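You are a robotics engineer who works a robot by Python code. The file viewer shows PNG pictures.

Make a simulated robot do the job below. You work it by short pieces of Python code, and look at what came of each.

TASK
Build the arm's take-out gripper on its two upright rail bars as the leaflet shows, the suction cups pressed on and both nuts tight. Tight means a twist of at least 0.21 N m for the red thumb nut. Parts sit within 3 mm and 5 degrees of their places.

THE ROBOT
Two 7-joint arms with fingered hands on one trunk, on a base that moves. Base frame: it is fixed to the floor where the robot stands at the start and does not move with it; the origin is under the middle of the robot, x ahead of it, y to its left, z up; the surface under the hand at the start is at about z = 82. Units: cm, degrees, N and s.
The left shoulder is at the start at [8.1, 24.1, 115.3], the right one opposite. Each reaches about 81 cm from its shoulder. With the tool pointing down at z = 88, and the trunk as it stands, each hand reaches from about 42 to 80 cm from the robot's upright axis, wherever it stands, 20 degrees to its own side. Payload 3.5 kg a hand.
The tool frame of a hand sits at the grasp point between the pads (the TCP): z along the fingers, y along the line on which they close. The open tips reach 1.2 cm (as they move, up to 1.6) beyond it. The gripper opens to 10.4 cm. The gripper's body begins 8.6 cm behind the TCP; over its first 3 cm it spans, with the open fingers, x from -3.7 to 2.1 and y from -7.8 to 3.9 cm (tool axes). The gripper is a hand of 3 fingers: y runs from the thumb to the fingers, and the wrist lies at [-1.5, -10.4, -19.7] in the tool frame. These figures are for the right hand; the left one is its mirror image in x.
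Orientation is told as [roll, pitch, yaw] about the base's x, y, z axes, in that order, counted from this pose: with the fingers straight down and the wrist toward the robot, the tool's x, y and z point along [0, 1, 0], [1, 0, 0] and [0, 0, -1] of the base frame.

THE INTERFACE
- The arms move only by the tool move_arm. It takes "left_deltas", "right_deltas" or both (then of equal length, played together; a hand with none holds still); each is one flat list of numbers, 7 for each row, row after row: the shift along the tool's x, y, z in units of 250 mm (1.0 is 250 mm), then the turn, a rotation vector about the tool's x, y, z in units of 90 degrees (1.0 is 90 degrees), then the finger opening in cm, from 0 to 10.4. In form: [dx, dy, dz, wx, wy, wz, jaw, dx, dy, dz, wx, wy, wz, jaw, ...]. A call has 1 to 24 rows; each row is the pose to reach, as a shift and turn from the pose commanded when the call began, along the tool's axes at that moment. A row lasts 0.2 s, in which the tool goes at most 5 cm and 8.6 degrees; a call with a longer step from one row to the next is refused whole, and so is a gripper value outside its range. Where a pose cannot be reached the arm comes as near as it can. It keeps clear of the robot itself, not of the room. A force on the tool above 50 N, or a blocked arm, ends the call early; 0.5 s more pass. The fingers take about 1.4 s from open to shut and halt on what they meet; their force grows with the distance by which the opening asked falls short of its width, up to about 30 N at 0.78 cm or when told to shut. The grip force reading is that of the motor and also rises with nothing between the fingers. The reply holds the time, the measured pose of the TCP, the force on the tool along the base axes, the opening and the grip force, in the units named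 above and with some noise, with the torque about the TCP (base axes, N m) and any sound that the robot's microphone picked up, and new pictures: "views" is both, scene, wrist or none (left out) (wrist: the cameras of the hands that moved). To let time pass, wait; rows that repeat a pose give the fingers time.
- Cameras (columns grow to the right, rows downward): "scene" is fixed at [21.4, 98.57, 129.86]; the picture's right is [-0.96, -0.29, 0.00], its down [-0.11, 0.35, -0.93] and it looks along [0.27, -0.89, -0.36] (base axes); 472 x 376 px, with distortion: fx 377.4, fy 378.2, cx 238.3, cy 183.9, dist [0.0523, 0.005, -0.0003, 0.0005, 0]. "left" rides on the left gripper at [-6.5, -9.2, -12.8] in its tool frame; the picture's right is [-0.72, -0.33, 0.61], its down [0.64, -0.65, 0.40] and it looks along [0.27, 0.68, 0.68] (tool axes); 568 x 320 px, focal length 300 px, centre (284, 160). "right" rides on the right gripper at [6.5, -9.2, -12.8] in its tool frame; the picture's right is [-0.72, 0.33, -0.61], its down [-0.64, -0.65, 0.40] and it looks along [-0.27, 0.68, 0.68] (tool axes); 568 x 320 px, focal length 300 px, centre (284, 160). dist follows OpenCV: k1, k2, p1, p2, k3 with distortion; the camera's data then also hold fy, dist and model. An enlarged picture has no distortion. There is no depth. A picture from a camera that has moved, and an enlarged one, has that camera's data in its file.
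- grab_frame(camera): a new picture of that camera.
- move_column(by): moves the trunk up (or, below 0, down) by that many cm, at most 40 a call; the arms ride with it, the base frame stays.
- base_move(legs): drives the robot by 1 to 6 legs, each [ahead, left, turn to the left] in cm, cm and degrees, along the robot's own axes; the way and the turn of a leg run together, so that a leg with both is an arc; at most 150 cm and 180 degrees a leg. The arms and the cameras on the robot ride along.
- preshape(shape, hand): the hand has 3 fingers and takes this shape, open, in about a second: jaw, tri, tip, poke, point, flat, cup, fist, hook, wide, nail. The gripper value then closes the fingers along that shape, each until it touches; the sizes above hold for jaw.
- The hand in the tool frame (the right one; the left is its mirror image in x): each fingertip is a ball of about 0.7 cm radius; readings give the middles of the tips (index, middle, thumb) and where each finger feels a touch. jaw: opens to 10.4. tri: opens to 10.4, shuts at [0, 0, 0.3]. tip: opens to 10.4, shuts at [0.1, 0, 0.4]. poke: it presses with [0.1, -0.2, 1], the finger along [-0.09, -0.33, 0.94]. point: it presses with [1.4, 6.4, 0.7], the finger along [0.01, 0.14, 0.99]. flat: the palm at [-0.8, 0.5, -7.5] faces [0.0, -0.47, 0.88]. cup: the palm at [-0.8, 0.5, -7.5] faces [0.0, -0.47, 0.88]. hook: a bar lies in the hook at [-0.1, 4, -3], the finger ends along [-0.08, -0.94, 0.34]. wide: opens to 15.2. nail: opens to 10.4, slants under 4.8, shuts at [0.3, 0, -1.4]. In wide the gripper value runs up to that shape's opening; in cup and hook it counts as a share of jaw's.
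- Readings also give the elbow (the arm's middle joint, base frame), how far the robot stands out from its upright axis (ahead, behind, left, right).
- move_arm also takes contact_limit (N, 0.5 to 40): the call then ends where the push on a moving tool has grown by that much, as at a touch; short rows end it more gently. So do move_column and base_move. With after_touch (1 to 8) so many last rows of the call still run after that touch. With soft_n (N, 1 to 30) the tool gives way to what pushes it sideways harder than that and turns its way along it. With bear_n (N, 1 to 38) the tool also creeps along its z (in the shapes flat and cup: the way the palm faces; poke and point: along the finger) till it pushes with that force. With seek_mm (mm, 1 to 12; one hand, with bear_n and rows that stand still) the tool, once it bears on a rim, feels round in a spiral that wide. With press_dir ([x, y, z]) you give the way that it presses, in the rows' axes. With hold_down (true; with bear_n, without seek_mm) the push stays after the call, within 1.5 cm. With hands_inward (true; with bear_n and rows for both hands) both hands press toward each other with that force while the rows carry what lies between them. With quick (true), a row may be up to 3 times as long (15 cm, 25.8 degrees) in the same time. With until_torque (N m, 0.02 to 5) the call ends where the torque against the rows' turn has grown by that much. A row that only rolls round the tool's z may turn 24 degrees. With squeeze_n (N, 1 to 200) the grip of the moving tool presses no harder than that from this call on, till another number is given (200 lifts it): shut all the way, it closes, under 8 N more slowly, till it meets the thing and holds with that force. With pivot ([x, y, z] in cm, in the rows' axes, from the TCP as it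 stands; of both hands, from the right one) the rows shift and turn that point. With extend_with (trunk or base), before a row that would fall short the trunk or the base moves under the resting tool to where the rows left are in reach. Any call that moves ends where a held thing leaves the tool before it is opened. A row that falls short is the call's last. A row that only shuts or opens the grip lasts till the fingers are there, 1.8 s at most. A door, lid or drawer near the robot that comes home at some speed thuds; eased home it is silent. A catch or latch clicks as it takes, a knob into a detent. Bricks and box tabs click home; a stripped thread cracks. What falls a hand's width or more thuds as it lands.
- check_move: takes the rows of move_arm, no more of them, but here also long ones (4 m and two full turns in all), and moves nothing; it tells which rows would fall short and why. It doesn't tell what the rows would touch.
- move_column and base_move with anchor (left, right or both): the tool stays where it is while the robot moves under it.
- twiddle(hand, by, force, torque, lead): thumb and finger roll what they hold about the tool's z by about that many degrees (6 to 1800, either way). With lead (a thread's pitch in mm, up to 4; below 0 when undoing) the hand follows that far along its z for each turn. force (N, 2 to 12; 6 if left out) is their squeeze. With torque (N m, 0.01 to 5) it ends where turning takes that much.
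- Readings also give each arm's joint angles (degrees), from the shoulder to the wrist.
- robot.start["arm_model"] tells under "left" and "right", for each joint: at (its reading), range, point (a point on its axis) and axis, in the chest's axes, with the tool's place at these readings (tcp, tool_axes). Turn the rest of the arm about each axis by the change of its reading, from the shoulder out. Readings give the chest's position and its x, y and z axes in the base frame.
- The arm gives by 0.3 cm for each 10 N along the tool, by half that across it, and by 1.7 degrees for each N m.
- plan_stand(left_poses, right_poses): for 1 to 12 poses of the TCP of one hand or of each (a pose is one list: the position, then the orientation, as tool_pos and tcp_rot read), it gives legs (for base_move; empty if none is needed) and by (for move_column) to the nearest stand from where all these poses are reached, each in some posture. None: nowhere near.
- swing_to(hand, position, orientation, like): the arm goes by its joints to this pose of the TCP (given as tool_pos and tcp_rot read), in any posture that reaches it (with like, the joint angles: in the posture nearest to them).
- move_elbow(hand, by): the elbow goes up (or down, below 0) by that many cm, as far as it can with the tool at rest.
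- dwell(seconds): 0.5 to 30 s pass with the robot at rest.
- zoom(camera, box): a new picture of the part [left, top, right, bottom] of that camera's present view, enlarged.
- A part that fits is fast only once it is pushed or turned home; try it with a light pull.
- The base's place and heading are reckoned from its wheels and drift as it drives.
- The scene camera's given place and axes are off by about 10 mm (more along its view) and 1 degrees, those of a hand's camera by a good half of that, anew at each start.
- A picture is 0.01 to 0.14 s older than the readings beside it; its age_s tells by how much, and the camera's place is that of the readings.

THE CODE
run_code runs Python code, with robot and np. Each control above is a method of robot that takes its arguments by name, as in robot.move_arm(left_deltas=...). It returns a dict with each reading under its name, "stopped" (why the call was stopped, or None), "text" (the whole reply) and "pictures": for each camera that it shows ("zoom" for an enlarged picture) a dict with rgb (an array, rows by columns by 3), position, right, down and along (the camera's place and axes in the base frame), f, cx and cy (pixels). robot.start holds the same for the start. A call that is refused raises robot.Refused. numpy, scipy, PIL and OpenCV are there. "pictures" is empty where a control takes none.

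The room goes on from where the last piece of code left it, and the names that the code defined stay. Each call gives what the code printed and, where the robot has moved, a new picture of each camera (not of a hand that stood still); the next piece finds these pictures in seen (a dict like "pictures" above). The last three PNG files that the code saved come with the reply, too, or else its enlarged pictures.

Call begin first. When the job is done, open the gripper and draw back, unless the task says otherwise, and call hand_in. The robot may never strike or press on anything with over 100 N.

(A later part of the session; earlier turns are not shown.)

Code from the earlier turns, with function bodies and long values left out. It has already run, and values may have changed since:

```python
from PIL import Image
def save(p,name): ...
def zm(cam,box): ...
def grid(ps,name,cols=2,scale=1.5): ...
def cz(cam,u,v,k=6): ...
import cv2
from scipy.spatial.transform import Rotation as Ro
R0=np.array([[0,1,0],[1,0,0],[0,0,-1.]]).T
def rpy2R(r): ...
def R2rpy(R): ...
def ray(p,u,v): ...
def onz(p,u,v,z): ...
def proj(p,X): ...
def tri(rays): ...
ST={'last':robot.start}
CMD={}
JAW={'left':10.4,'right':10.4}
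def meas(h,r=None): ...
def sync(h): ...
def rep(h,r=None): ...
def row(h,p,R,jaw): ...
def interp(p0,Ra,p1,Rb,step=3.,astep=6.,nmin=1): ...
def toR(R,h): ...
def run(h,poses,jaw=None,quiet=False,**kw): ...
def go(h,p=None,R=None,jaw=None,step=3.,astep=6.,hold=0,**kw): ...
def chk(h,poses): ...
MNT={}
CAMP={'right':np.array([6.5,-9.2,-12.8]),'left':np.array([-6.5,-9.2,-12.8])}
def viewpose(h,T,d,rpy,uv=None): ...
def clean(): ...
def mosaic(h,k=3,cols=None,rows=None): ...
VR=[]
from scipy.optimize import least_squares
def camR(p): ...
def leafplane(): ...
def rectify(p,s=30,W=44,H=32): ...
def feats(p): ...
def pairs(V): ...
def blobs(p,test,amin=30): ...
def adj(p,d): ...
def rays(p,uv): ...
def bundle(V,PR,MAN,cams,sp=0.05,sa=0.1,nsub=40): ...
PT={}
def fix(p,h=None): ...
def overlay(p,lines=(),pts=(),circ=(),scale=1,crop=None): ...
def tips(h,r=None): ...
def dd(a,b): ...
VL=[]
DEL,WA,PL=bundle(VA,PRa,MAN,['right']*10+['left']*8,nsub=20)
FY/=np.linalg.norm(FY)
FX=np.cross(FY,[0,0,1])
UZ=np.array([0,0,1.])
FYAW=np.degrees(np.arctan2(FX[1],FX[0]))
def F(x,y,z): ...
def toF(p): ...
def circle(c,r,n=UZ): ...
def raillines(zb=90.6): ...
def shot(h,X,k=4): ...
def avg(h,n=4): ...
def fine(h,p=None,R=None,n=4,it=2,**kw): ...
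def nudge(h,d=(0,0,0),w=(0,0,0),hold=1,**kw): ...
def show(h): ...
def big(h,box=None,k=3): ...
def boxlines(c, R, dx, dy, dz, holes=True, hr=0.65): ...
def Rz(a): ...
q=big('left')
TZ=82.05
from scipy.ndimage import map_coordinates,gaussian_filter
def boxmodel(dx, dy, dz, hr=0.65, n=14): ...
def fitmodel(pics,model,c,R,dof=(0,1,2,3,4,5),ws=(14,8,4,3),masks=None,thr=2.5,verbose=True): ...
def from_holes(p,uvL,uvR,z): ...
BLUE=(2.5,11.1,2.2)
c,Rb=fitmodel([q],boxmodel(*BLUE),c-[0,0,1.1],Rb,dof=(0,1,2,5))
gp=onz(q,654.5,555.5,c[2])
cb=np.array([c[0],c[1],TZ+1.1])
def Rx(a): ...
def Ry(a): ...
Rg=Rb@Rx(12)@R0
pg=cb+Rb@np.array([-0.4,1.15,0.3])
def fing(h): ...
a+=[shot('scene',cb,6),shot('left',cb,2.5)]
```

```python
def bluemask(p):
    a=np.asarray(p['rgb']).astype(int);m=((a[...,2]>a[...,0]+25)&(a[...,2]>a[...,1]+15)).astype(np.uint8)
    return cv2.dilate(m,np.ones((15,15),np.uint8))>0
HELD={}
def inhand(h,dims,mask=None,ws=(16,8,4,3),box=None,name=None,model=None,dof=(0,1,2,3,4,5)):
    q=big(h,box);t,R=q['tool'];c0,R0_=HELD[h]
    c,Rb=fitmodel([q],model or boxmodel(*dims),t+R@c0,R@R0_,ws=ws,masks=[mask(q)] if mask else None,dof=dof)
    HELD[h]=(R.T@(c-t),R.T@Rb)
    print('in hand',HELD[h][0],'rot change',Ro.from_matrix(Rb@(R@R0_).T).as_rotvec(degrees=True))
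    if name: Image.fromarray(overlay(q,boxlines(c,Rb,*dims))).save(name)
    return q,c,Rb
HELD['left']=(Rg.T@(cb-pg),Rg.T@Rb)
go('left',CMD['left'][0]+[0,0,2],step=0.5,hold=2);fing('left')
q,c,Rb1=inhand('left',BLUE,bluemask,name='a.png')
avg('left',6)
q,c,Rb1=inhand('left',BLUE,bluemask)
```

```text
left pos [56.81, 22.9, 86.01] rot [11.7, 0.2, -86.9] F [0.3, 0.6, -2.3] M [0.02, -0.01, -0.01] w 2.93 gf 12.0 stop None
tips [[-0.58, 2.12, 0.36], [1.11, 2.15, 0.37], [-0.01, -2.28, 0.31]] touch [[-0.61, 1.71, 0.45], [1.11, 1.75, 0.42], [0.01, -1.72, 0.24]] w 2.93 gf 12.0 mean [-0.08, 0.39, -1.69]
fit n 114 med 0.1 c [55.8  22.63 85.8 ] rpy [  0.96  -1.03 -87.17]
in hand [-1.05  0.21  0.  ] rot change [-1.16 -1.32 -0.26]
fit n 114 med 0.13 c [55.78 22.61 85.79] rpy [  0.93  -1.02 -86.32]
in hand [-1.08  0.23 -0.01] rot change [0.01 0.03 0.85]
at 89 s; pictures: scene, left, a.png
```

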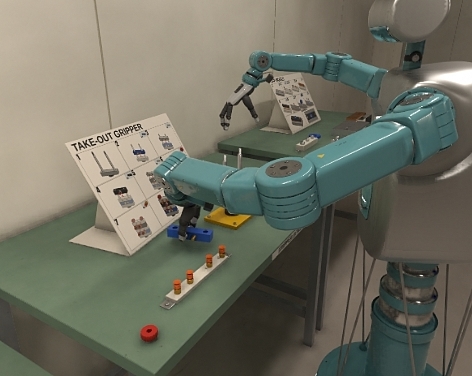

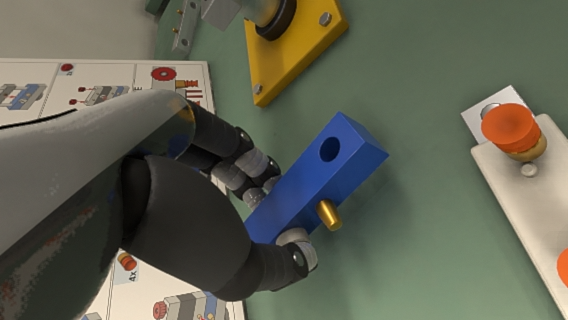

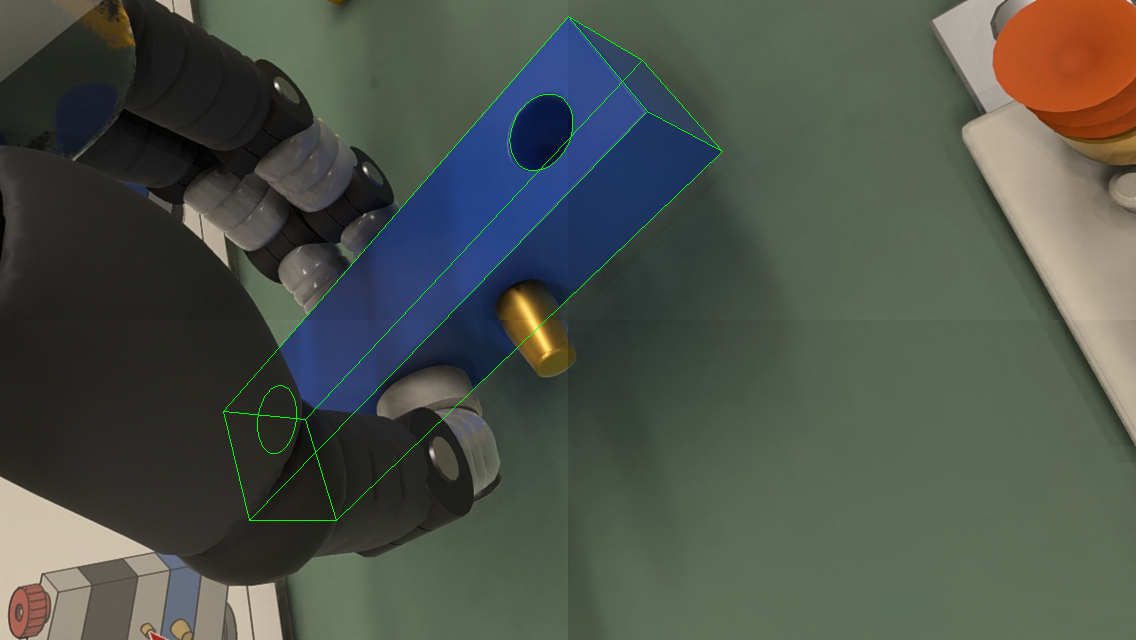

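```python
RF=Rz(FYAW)
def toolfor(h,c,Rb):
    c0,Rh=HELD[h];R=Rb@Rh.T;return np.array(c)-R@c0,R
p,R=CMD['left']
go('left',[p[0],p[1],106],step=2)
p,R=toolfor('left',F(0,0,105.3),RF)
go('left',p,R,step=2,astep=5,hold=2);fing('left')
q,c,Rb1=inhand('left',BLUE,bluemask,name='a.png');print(toF(c))
for T,d,rp,uv in [(F(0,0,101),32,[25,0,40],(170,90)),(F(0,0,101),32,[20,-15,50],(170,90)),(F(0,0,101),34,[40,-10,20],(170,90)),(F(0,0,101),34,[0,-30,70],(170,90)),(F(0,0,101),34,[10,-30,45],(170,90))]:
    p,R=viewpose('right',T,d,rp,uv);print(rp,p,'cam',toF(p+R@CAMP['right']),chk('right',[(p,R)]).split('\n')[0])
```

```text
left pos [56.8, 22.87, 106.0] rot [11.7, 0.2, -86.9] F [-0.5, 0.2, -0.9] M [0.01, -0.06, 0.02] w 2.94 gf 12.2 stop None
left pos [50.91, 3.69, 105.46] rot [11.0, 1.4, -14.9] F [-0.5, -0.2, -0.9] M [0.0, -0.01, 0.0] w 2.98 gf 11.6 stop None
tips [[-0.58, 2.12, 0.36], [1.11, 2.15, 0.37], [-0.08, -2.17, 0.33]] touch [[-0.51, 1.67, 0.39], [1.09, 1.7, 0.38], [-0.05, -1.65, 0.29]] w 2.98 gf 11.6 mean [0.04, -0.24, -1.57]
fit n 114 med 0.06 c [ 50.89   2.64 105.2 ] rpy [  1.25   0.5  -14.45]
in hand [-1.05  0.25  0.05] rot change [ 1.05  0.05 -0.15]
[  0.13  -0.16 105.2 ]
[25, 0, 40] [ 51.32 -15.86 106.41] cam [ -0.68 -25.17 120.76] every row is in reach
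[20, -15, 50] [ 53.3  -16.17 104.43] cam [  0.05 -28.36 115.82] every row is in reach
[40, -10, 20] [ 44.18 -17.38 101.12] cam [ -9.13 -30.36 113.29] every row is in reach
[0, -30, 70] [ 55.41 -17.45 105.44] cam [  1.53 -32.16 111.93] every row is in reach
[10, -30, 45] [ 48.6  -18.17 103.58] cam [ -8.17 -31.49 110.88] every row is in reach
at 95 s; pictures: scene, left, a.png
```

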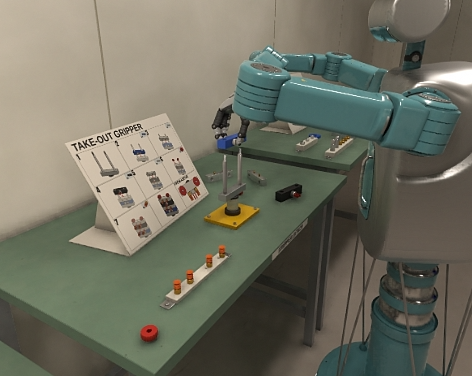

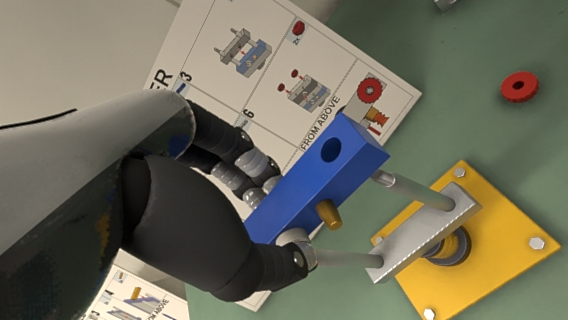

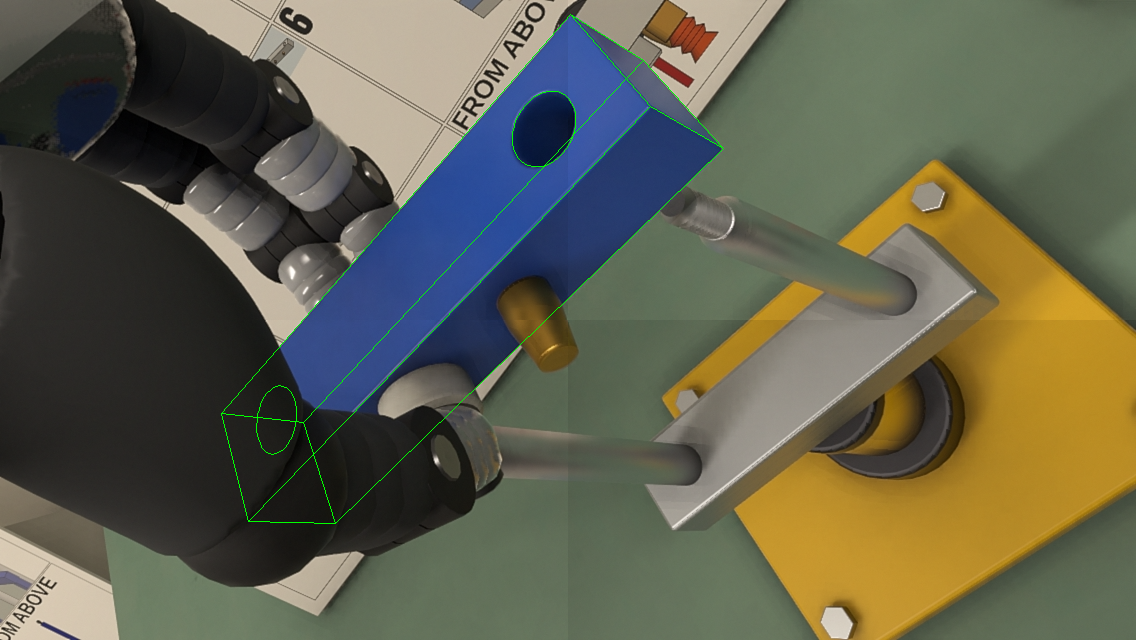

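```python
p,R=viewpose('right',F(0,0,100),36,[10,-30,45],(170,90))
go('right',p,R,step=3,astep=8,hold=1)
p,R=toolfor('left',F(0,0,103.9),RF);go('left',p,R,step=0.7,hold=2)
def around(h,X,k=4,nc=1,nr=2):
    p=fix(robot.grab_frame(camera=h)['pictures'][h],h);u,v=proj(p,X)
    w,hh=568/k*nc,320/k*nr
    return big(h,(min(max(u-w/2,0),568-w),min(max(v-hh/2,0),320-hh),nc,nr),k)
def rl():
    L=[]
    for y in (4,-4): L+=[circle(F(0,y,90.93),0.6),circle(F(0,y,102.07),0.3),[F(0,y,102.07),F(0,y,104)]]
    return L
q,c,Rb1=inhand('left',BLUE,bluemask);print(toF(c))
q2=around('right',F(0,0,99),4,1,2)
c2_,Rb2=fitmodel([q2],boxmodel(*BLUE),c,Rb1,masks=[bluemask(q2)]);print(toF(c2_))
c3_,Rb3=fitmodel([q,q2],boxmodel(*BLUE),c,Rb1,masks=[bluemask(q),bluemask(q2)]);print(toF(c3_))
grid([overlay(q2,boxlines(c,Rb1,*BLUE)+rl()),overlay(q,boxlines(c,Rb1,*BLUE)+rl(),crop=(400,0,1000,640))],'a.png',2,1.4)
```

```text
right pos [47.68, -19.89, 103.21] rot [9.9, -29.8, 44.8] F [-0.2, 0.0, -0.5] M [0.0, 0.02, -0.03] w 10.34 gf 0.0 stop None
left pos [50.86, 3.76, 104.03] rot [10.0, 0.8, -15.0] F [0.3, 0.0, -1.1] M [0.01, -0.02, 0.0] w 2.98 gf 12.6 stop None
fit n 113 med 0.14 c [ 50.85   2.44 103.83] rpy [  0.86   0.04 -14.4 ]
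in hand [-1.29  0.33 -0.03] rot change [ 0.63 -0.03  0.13]
[  0.14  -0.36 103.83]
fit n 166 med 0.45 c [ 50.87   2.37 103.65] rpy [  0.75   0.31 -14.34]
[  0.19  -0.42 103.65]
fit n 277 med 0.69 c [ 50.96   2.45 103.63] rpy [  0.73   0.72 -14.23]
[  0.25  -0.32 103.63]
at 98 s; pictures: scene, right, left, a.png
```

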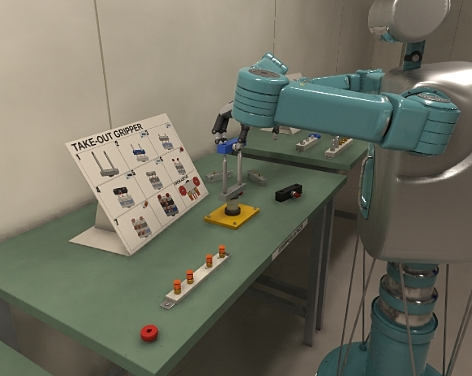

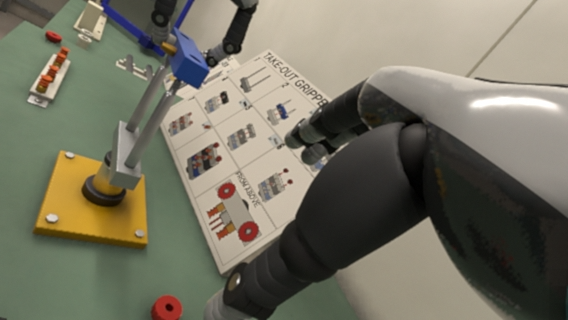

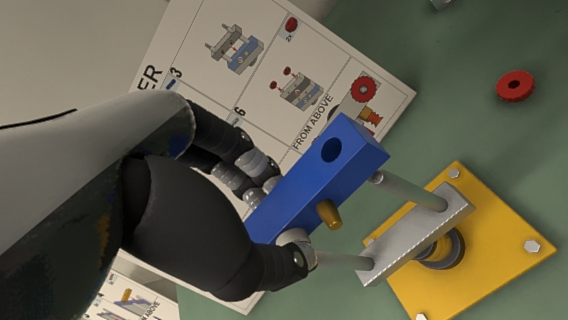

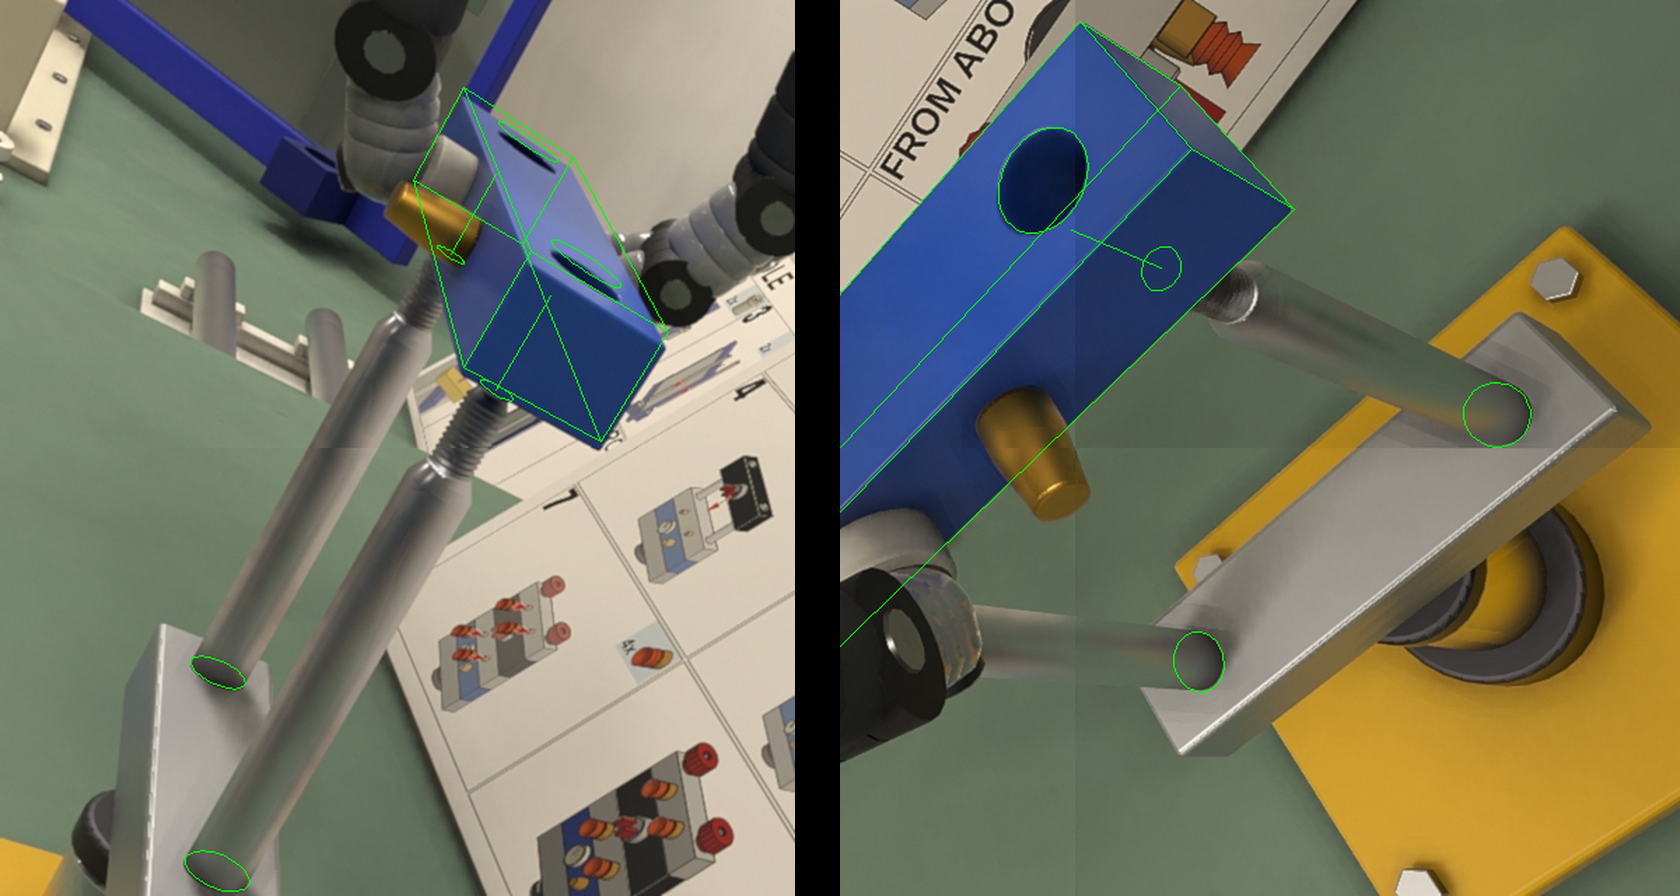

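```python
for V_,h in((VR,'right'),(VL,'left')):
    ms=np.array([p['tool'][1].T@(p['position']-p['tool'][0]) for p in V_]);rs=Ro.from_matrix([p['tool'][1].T@camR(p) for p in V_])
    print(h,ms.mean(0),ms.std(0),(rs*rs.mean().inv()).as_rotvec(degrees=True).std(0))
    MNT[h]=(CAMP[h],rs.mean().as_matrix())
nudge('left',-0.18*FX+0.37*FY-0.2*UZ,-0.7*FX)
def both(dims,mask,c,Rb,holder='left',name='a.png',k=4,model=None):
    other='right' if holder=='left' else 'left'
    q=big(holder);q2=around(other,c-[0,0,3],k,1,2)
    m=model or boxmodel(*dims)
    out=[]
    for ps in([q],[q2],[q,q2]):
        c1,R1=fitmodel(ps,m,c,Rb,masks=[mask(p) for p in ps] if mask else None,verbose=False);out.append((c1,R1))
        print(toF(c1),Ro.from_matrix(RF.T@R1).as_rotvec(degrees=True))
    grid([overlay(q2,boxlines(c1,R1,*dims)+rl()),overlay(q,boxlines(c1,R1,*dims)+rl(),crop=(400,0,1000,640) if holder=='left' else (136,0,736,640))],name,2,1.3)
    return out[-1]
def heldpose(h):
    t,R=meas(h);return t+R@HELD[h][0],R@HELD[h][1]
c,Rb1=both(BLUE,bluemask,*heldpose('left'))
```

```text
right [  6.44  -9.27 -12.89] [0.06 0.06 0.06] [0.08 0.11 0.12]
left [ -6.51  -9.26 -12.83] [0.08 0.07 0.05] [0.08 0.12 0.18]
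[ -0.16   0.12 103.53] [-0.1   0.23 -0.06]
[ -0.02  -0.02 103.41] [ 0.07  0.57 -0.06]
[ -0.02   0.14 103.4 ] [ 0.13  0.68 -0.09]
at 98 s; pictures: scene, left, a.png
```

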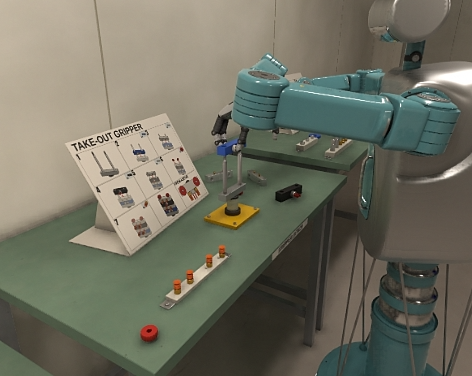

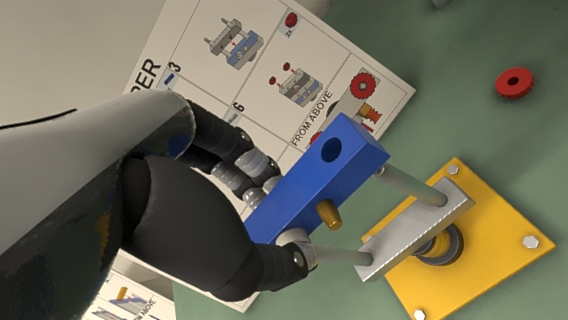

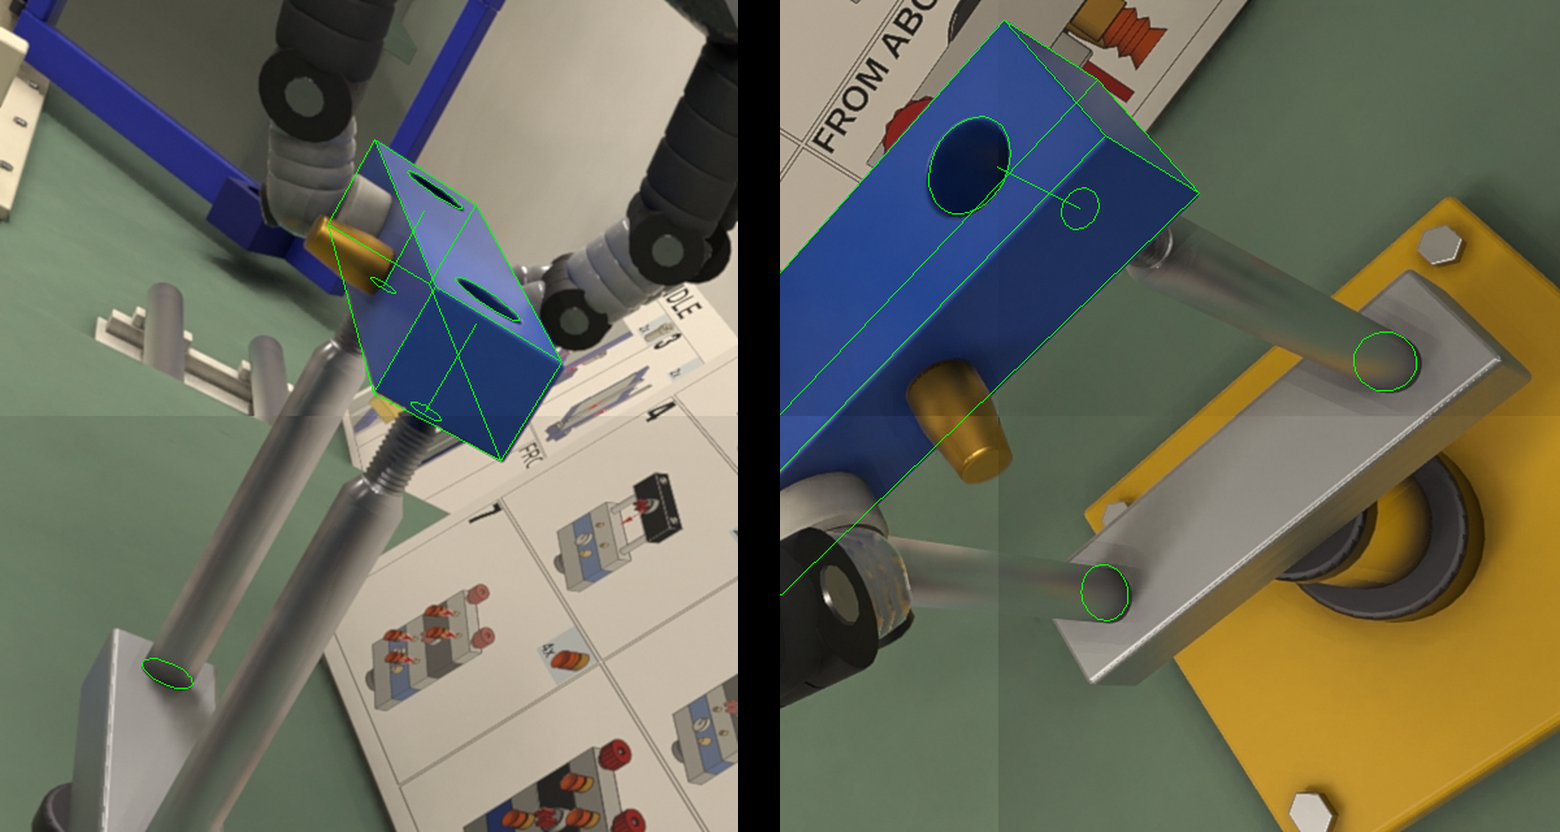

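```python
nudge('left',0.04*FX-0.06*FY,-0.4*FY)
p,R=CMD['left']
r=go('left',p-[0,0,2.0],step=0.25,contact_limit=3)
if not r['stopped']:
    r=go('left',p-[0,0,5.0],step=0.25,contact_limit=4,hold=2)
fing('left')
c,Rb1=both(BLUE,bluemask,*heldpose('left'))
```

```text
left pos [50.69, 4.2, 101.9] rot [9.1, 0.9, -15.1] F [0.0, -0.5, -1.7] M [0.05, 0.01, 0.0] w 2.88 gf 11.7 stop None
left pos [50.69, 4.06, 98.8] rot [9.0, 0.9, -15.1] F [-0.4, 1.3, -1.1] M [0.05, -0.01, 0.02] w 2.87 gf 11.9 stop None
tips [[-0.68, 2.13, 0.4], [1.11, 2.15, 0.37], [-0.11, -2.18, 0.37]] touch [[-0.65, 1.7, 0.44], [1.15, 1.73, 0.45], [-0.06, -1.62, 0.3]] w 2.87 gf 11.9 mean [-0.08, 0.08, -1.51]
[-0.17 -0.02 98.37] [ 1.12 -0.26 -0.49]
[-0.13 -0.47 98.48] [ 1.2   0.01 -0.41]
[-0.1  -0.01 98.31] [ 1.48  2.13 -0.33]
at 104 s; pictures: scene, left, a.png
```

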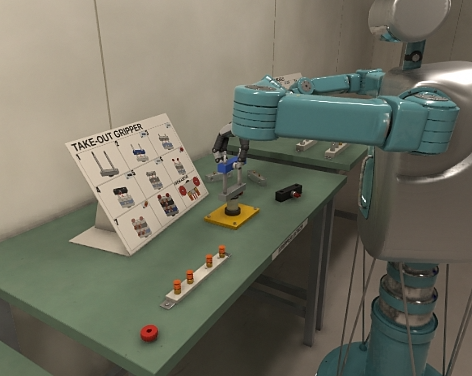

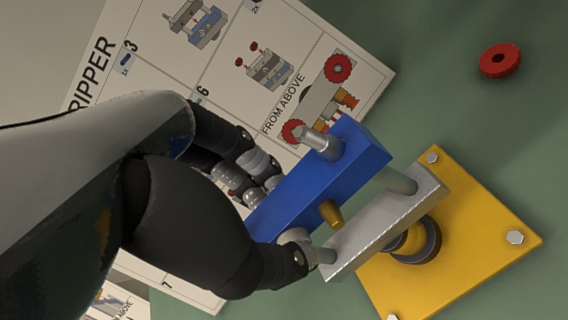

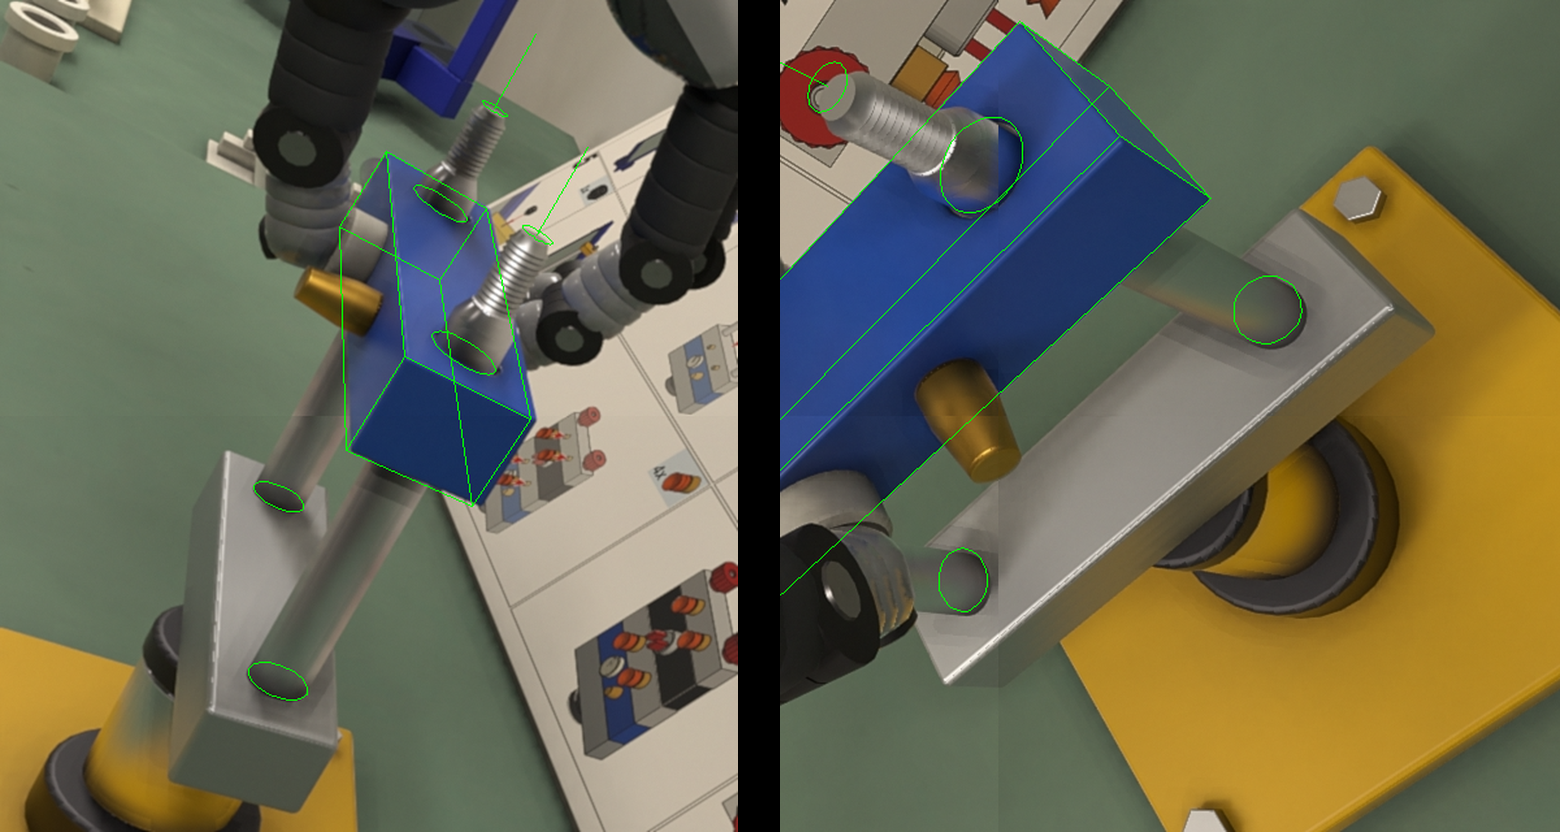

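```python
p,R=CMD['left']
r=go('left',p-[0,0,5.5],step=0.3,contact_limit=4)
if not r['stopped']:
    r=go('left',p-[0,0,6.9],step=0.12,contact_limit=3)
avg('left',1);fing('left')
grid([around('right',F(0,0,97),3,1,2),shot('scene',F(0,0,97),5)],'a.png',2,1.4)
```

```text
left pos [50.59, 4.09, 93.35] rot [9.0, 0.9, -15.1] F [0.0, -0.7, -1.9] M [-0.03, 0.04, -0.02] w 2.92 gf 11.7 stop None
left pos [50.77, 4.1, 92.39] rot [9.0, 0.8, -15.1] F [-1.2, -0.4, -0.1] M [0.0, -0.05, 0.02] w 2.96 gf 11.9 stop stopped in row 11 (left hand): the force on the tool changed by as much as was asked; the commanded pose now lies on the row's line, as far along as the tool got
tips [[-0.66, 2.08, 0.43], [1.11, 2.15, 0.37], [-0.06, -2.28, 0.28]] touch [[-0.62, 1.72, 0.4], [1.18, 1.62, 0.32], [-0.11, -1.74, 0.31]] w 2.96 gf 11.8 mean [0.24, 0.04, 0.66]
at 111 s; pictures: scene, left, a.png
```

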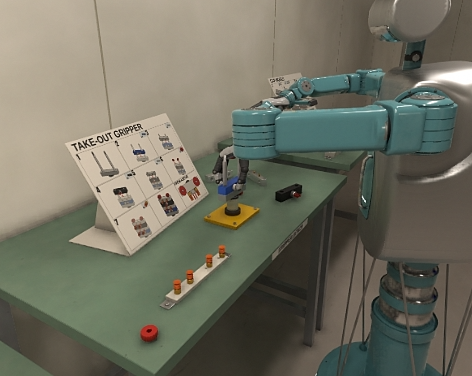

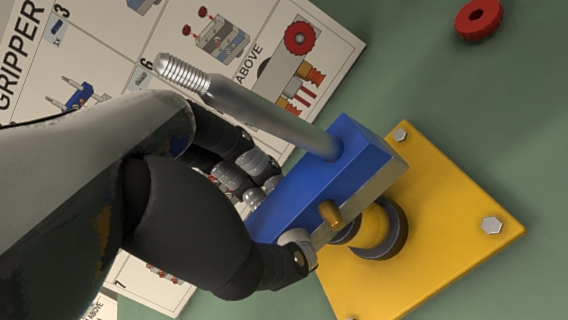

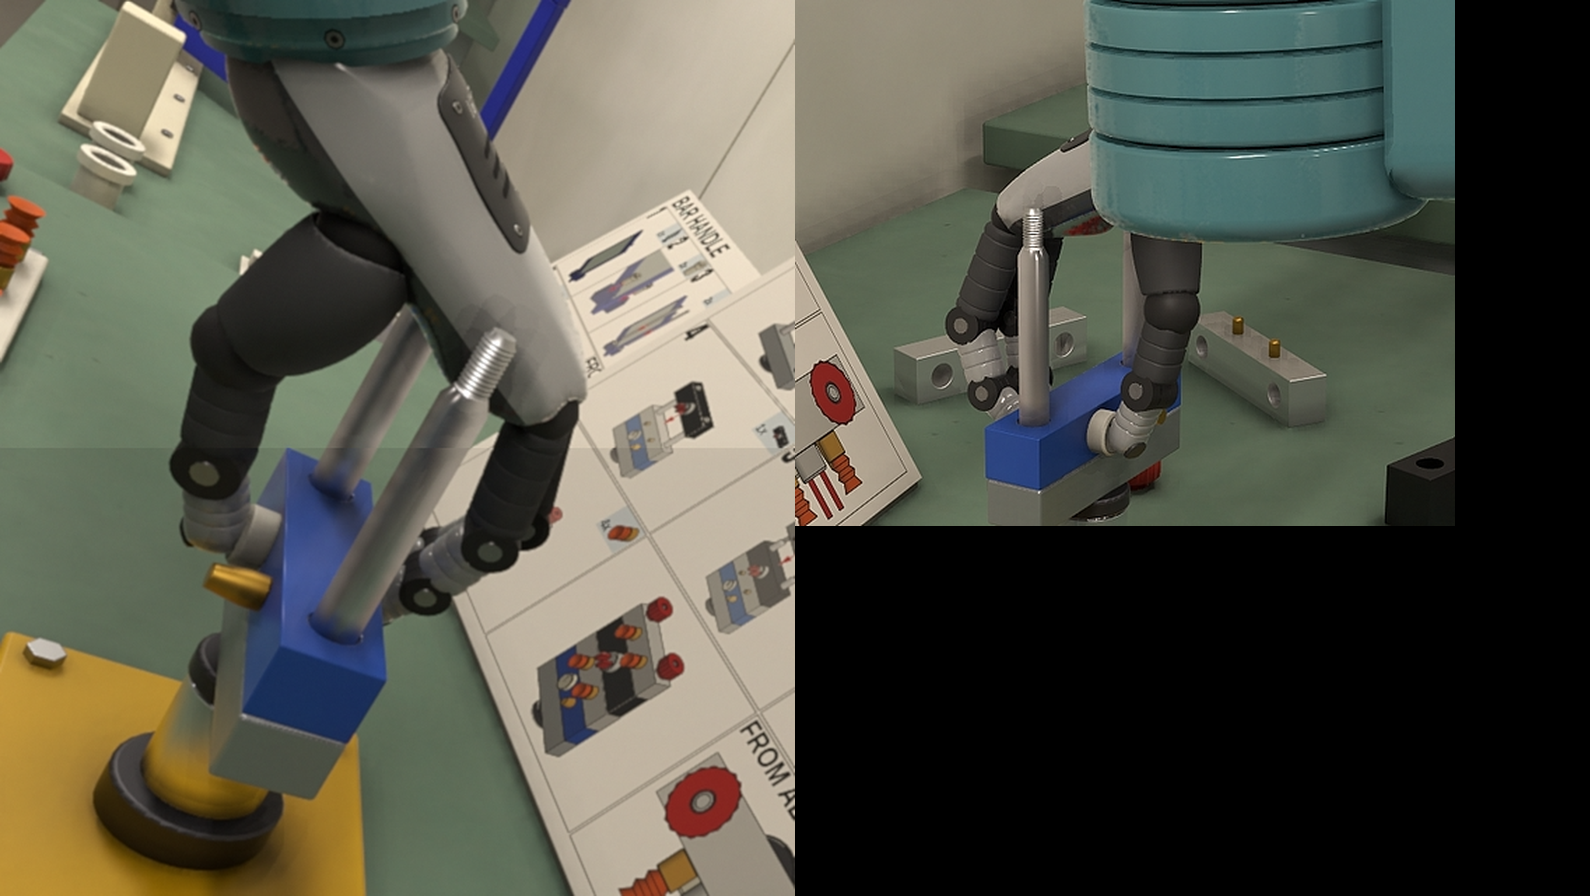

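```python
go('left',jaw=5.0,hold=3)
p,R=CMD['left']
r=go('left',p+[0,0,14],step=0.6,contact_limit=5)
if not r['stopped']:
    go('left',[46,26,108],[0,0,-30],step=3,astep=6)
grid([around('right',F(0,0,95),4,1,2),shot('scene',F(0,0,95),6)],'a.png',2,1.4)
```

```text
left pos [50.76, 4.1, 92.39] rot [9.0, 0.9, -15.1] F [-0.6, -0.3, -0.6] M [0.03, -0.01, 0.03] w 5.03 gf 0.0 stop None
left pos [50.71, 4.0, 106.38] rot [9.0, 0.9, -15.1] F [-0.4, 0.7, 0.6] M [0.0, 0.01, 0.01] w 4.98 gf 0.0 stop None
left pos [45.83, 25.99, 108.12] rot [0.2, -0.1, -29.7] F [0.1, -0.1, 0.5] M [0.01, 0.02, 0.01] w 4.98 gf 0.1 stop None
at 121 s; pictures: scene, left, a.png
```

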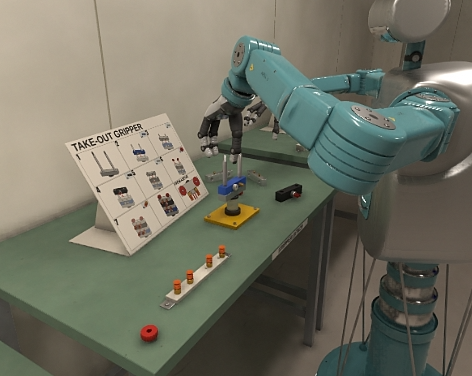

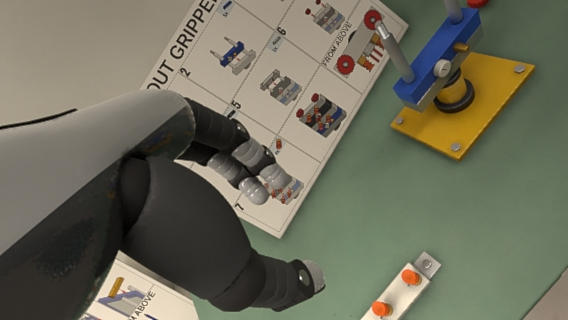

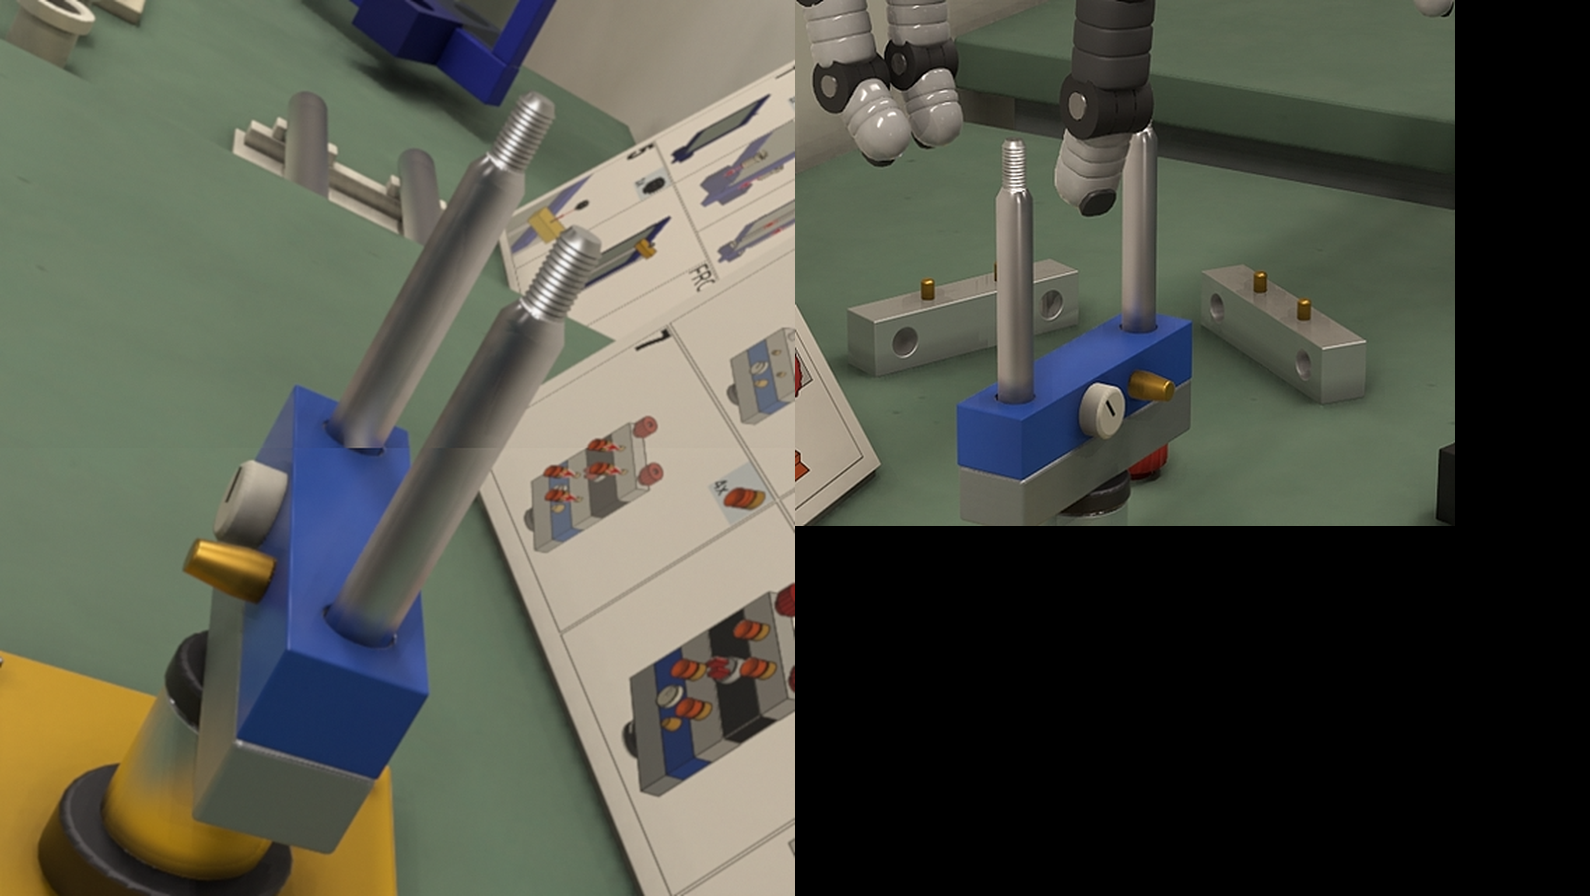

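```python
def big(h,box=None,k=3):
    if box is None: box=(150,106.67,2,2) if h=='left' else (40,106.67,2,2)
    l,t,nc,nr=box;W,H=(472,376) if h=='scene' else (568,320)
    out=np.zeros((H*nr,W*nc,3),np.uint8);ps=[]
    for j in range(nr):
        for i in range(nc):
            p=zm(h,[l+i*W/k,t+j*H/k,min(W,l+(i+1)*W/k),min(H,t+(j+1)*H/k)]);ps.append(p);p0=ps[0]
            s=p0['f']/p['f'];M=np.array([[s,0,p0['cx']-i*W-s*p['cx']],[0,s,p0['cy']-j*H-s*p['cy']]])
            out[j*H:(j+1)*H,i*W:(i+1)*W]=cv2.warpAffine(np.asarray(p['rgb']).astype(np.uint8),M,(W,H),borderMode=cv2.BORDER_REPLICATE)
            ST['M_']=M
    q=dict(ps[0]);q.update(rgb=out,cam=h);clean();ST['ps']=ps
    if h=='scene': return q
    R=camR(q)@MNT[h][1].T;q['tool']=(q['position']-R@CAMP[h],R)
    return fix(q,h)
q=around('right',F(0,0,95),4,1,2);print(ST['M_'],[(p['position'],p['f'],p['cx'],p['cy']) for p in ST['ps']])
go('right',[50,-28,102],[0,0,0],step=3,astep=8)
r=robot.preshape(shape='wide',hand='right');ST['last']=r;JAW['right']=15.2;fing('right')
go('right',jaw=13,hold=3);fing('right')
go('right',jaw=11,hold=3);fing('right')
go('right',jaw=13.2,hold=3)
G2=(PT['g2n1']+PT['g2n2'])/2;G1=(PT['g1n1']+PT['g1n2'])/2;print(G1,G2)
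for c_,yaw,roll in[(G2,-47.4,52),(G2,-47.4,45),(G2,60,-38),(G2,30,-38),(G2,0,-38),(G1,55,-45),(G1,55,-50),(G1,-47,45),(G1,0,45)]:
    print(yaw,roll,chk('right',[([c_[0],c_[1],92],[roll,0,yaw]),([c_[0],c_[1],83.5],[roll,0,yaw])]).split('\n')[0])
```

```text
[[1. 0. 0.]
 [0. 1. 0.]] [(array([ 34.14, -27.65, 110.5 ]), 1198.6, 837.2, 487.6), (array([ 34.14, -27.65, 110.5 ]), 1198.6, 837.2, 167.6)]
right pos [49.95, -28.15, 102.19] rot [0.0, 0.0, -0.4] F [-0.8, 0.1, -0.6] M [-0.04, 0.0, 0.02] w 10.34 gf 0.1 stop None
tips [[0.62, 8.24, -1.4], [-1.08, 8.13, -1.13], [0.2, -8.3, -1.33]] touch None w 15.08 gf 0.1 mean None
right pos [49.93, -28.14, 102.17] rot [-0.1, 0.0, -0.2] F [0.3, 0.0, -0.2] M [-0.02, -0.01, 0.0] w 12.9 gf 0.0 stop None
tips [[0.66, 7.13, -0.44], [-1.08, 7.15, -0.35], [0.02, -7.26, -0.67]] touch None w 12.9 gf 0.0 mean [0.15, 0.08, 0.01]
right pos [49.93, -28.14, 102.17] rot [-0.1, 0.0, -0.2] F [0.0, -0.2, 0.0] M [-0.04, -0.03, -0.04] w 10.86 gf 0.1 stop None
tips [[0.59, 6.21, 0.14], [-1.1, 6.26, 0.31], [0.01, -6.32, 0.05]] touch None w 10.86 gf 0.1 mean [0.1, -0.14, 0.04]
right pos [49.93, -28.14, 102.17] rot [-0.1, 0.0, -0.2] F [0.9, 0.0, -0.3] M [0.0, 0.0, 0.02] w 13.13 gf 0.1 stop None
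[ 65.1  -25.97  85.6 ] [ 51.18 -28.23  85.51]
-47.4 52 every row is in reach
-47.4 45 every row is in reach
60 -38 every row is in reach
30 -38 every row is in reach
0 -38 every row is in reach
55 -45 every row is in reach
55 -50 every row is in reach
-47 45 every row is in reach
0 45 every row is in reach
at 129 s; pictures: scene, right, 384_zoom.png, 385_zoom.png
```

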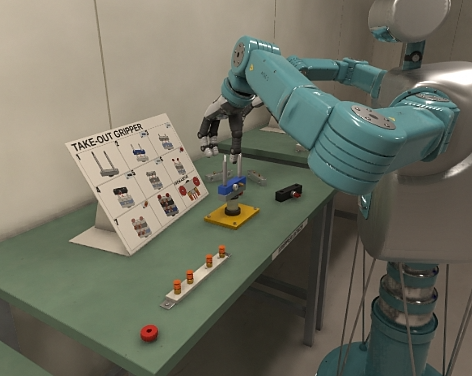

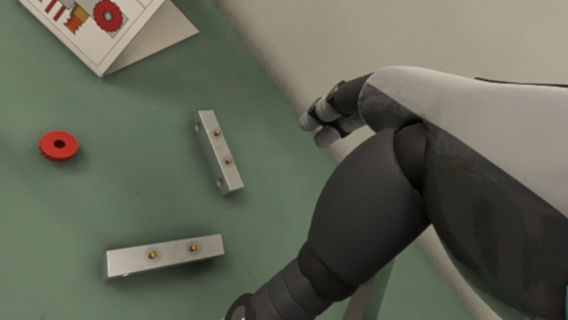

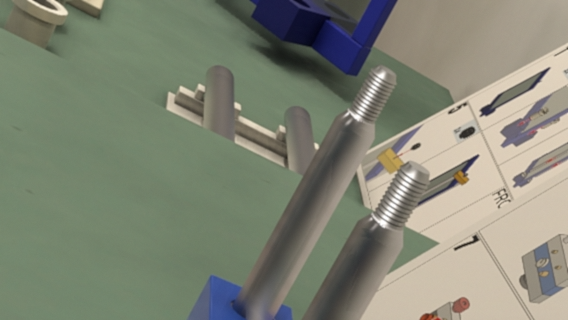

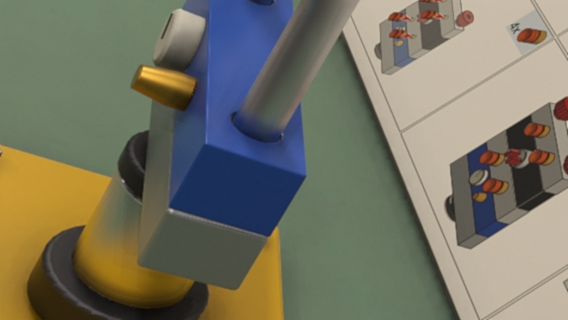

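```python
GREY=(2.5,11.1,2.0)
def lying(yaw):  # nipples (-x of the part) point up; part y along yaw
    y=np.array([np.cos(np.radians(yaw)),np.sin(np.radians(yaw)),0]);x=-UZ;return np.array([x,y,np.cross(x,y)]).T
q=big('right',(0,106.67,2,2))
gm=boxmodel(*GREY,hr=0)
cg2,Rg2=fitmodel([q,WA[6],WA[7],WA[9]],gm,[G2[0],G2[1],TZ+1.25],lying(-47.4),dof=(0,1,2,5),ws=(8,5,3))
cg1,Rg1=fitmodel([q,WA[6],WA[7],WA[9]],gm,[G1[0],G1[1],TZ+1.25],lying(55),dof=(0,1,2,5),ws=(8,5,3))
yg2=np.degrees(np.arctan2(Rg2[1,1],Rg2[0,1]));yg1=np.degrees(np.arctan2(Rg1[1,1],Rg1[0,1]));print(yg2,yg1)
Image.fromarray(overlay(q,boxlines(cg2,Rg2,*GREY)+boxlines(cg1,Rg1,*GREY),crop=(250,0,850,560),scale=1.6)).save('b.png')
Rt=rpy2R([50,0,yg2])
cc=np.array([cg2[0],cg2[1],TZ+1.25]);pt=cc+[0,0,0.2]-Rt@np.array([-0.22,0,0.18])
go('right',pt+[0,0,9],Rt,step=2,astep=6)
print(ST['last']['right_joint angles'],ST['last']['right_elbow'])
go('right',pt+[0,0,3],step=1,contact_limit=4)
fine('right',n=1,it=1)
r=go('right',pt,step=0.3,contact_limit=3);print(pt)
grid([big('right',(95,80,1,1),2),shot('scene',cc,6)],'a.png',2,1.5)
```

```text
solution.py:74: UserWarning: Gimbal lock detected. Setting third angle to zero since it is not possible to uniquely determine all angles.
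fit n 378 med 0.67 c [ 51.12 -28.26  83.6 ] rpy [137.37  90.     0.  ]
fit n 496 med 0.54 c [ 65.06 -25.94  83.44] rpy [34.84 90.    0.  ]
-47.36852455799783 55.16242692864444
right pos [51.04, -28.3, 92.89] rot [50.0, -0.2, -47.6] F [0.2, -0.2, -0.3] M [-0.01, 0.04, 0.01] w 13.13 gf 0.0 stop None
[80.0, 77.6, -97.8, 133.7, 4.8, -58.0, 153.2] [15.98, -53.3, 113.31]
right pos [51.18, -28.36, 86.8] rot [49.8, -0.3, -47.5] F [-0.2, -0.7, -0.8] M [-0.01, -0.01, 0.01] w 13.13 gf 0.1 stop None
fine err [-0.17 -0.03  0.03] [ 0.15  0.14 -0.13] sd [0. 0. 0.] F [-0.1 -0.4 -0.2]
right pos [50.99, -28.27, 83.81] rot [50.1, 0.2, -47.4] F [0.3, 0.6, 0.9] M [-0.01, 0.0, 0.0] w 13.13 gf 0.1 stop None
[ 51.12 -28.26  83.78]
at 138 s; pictures: scene, right, b.png, a.png
```

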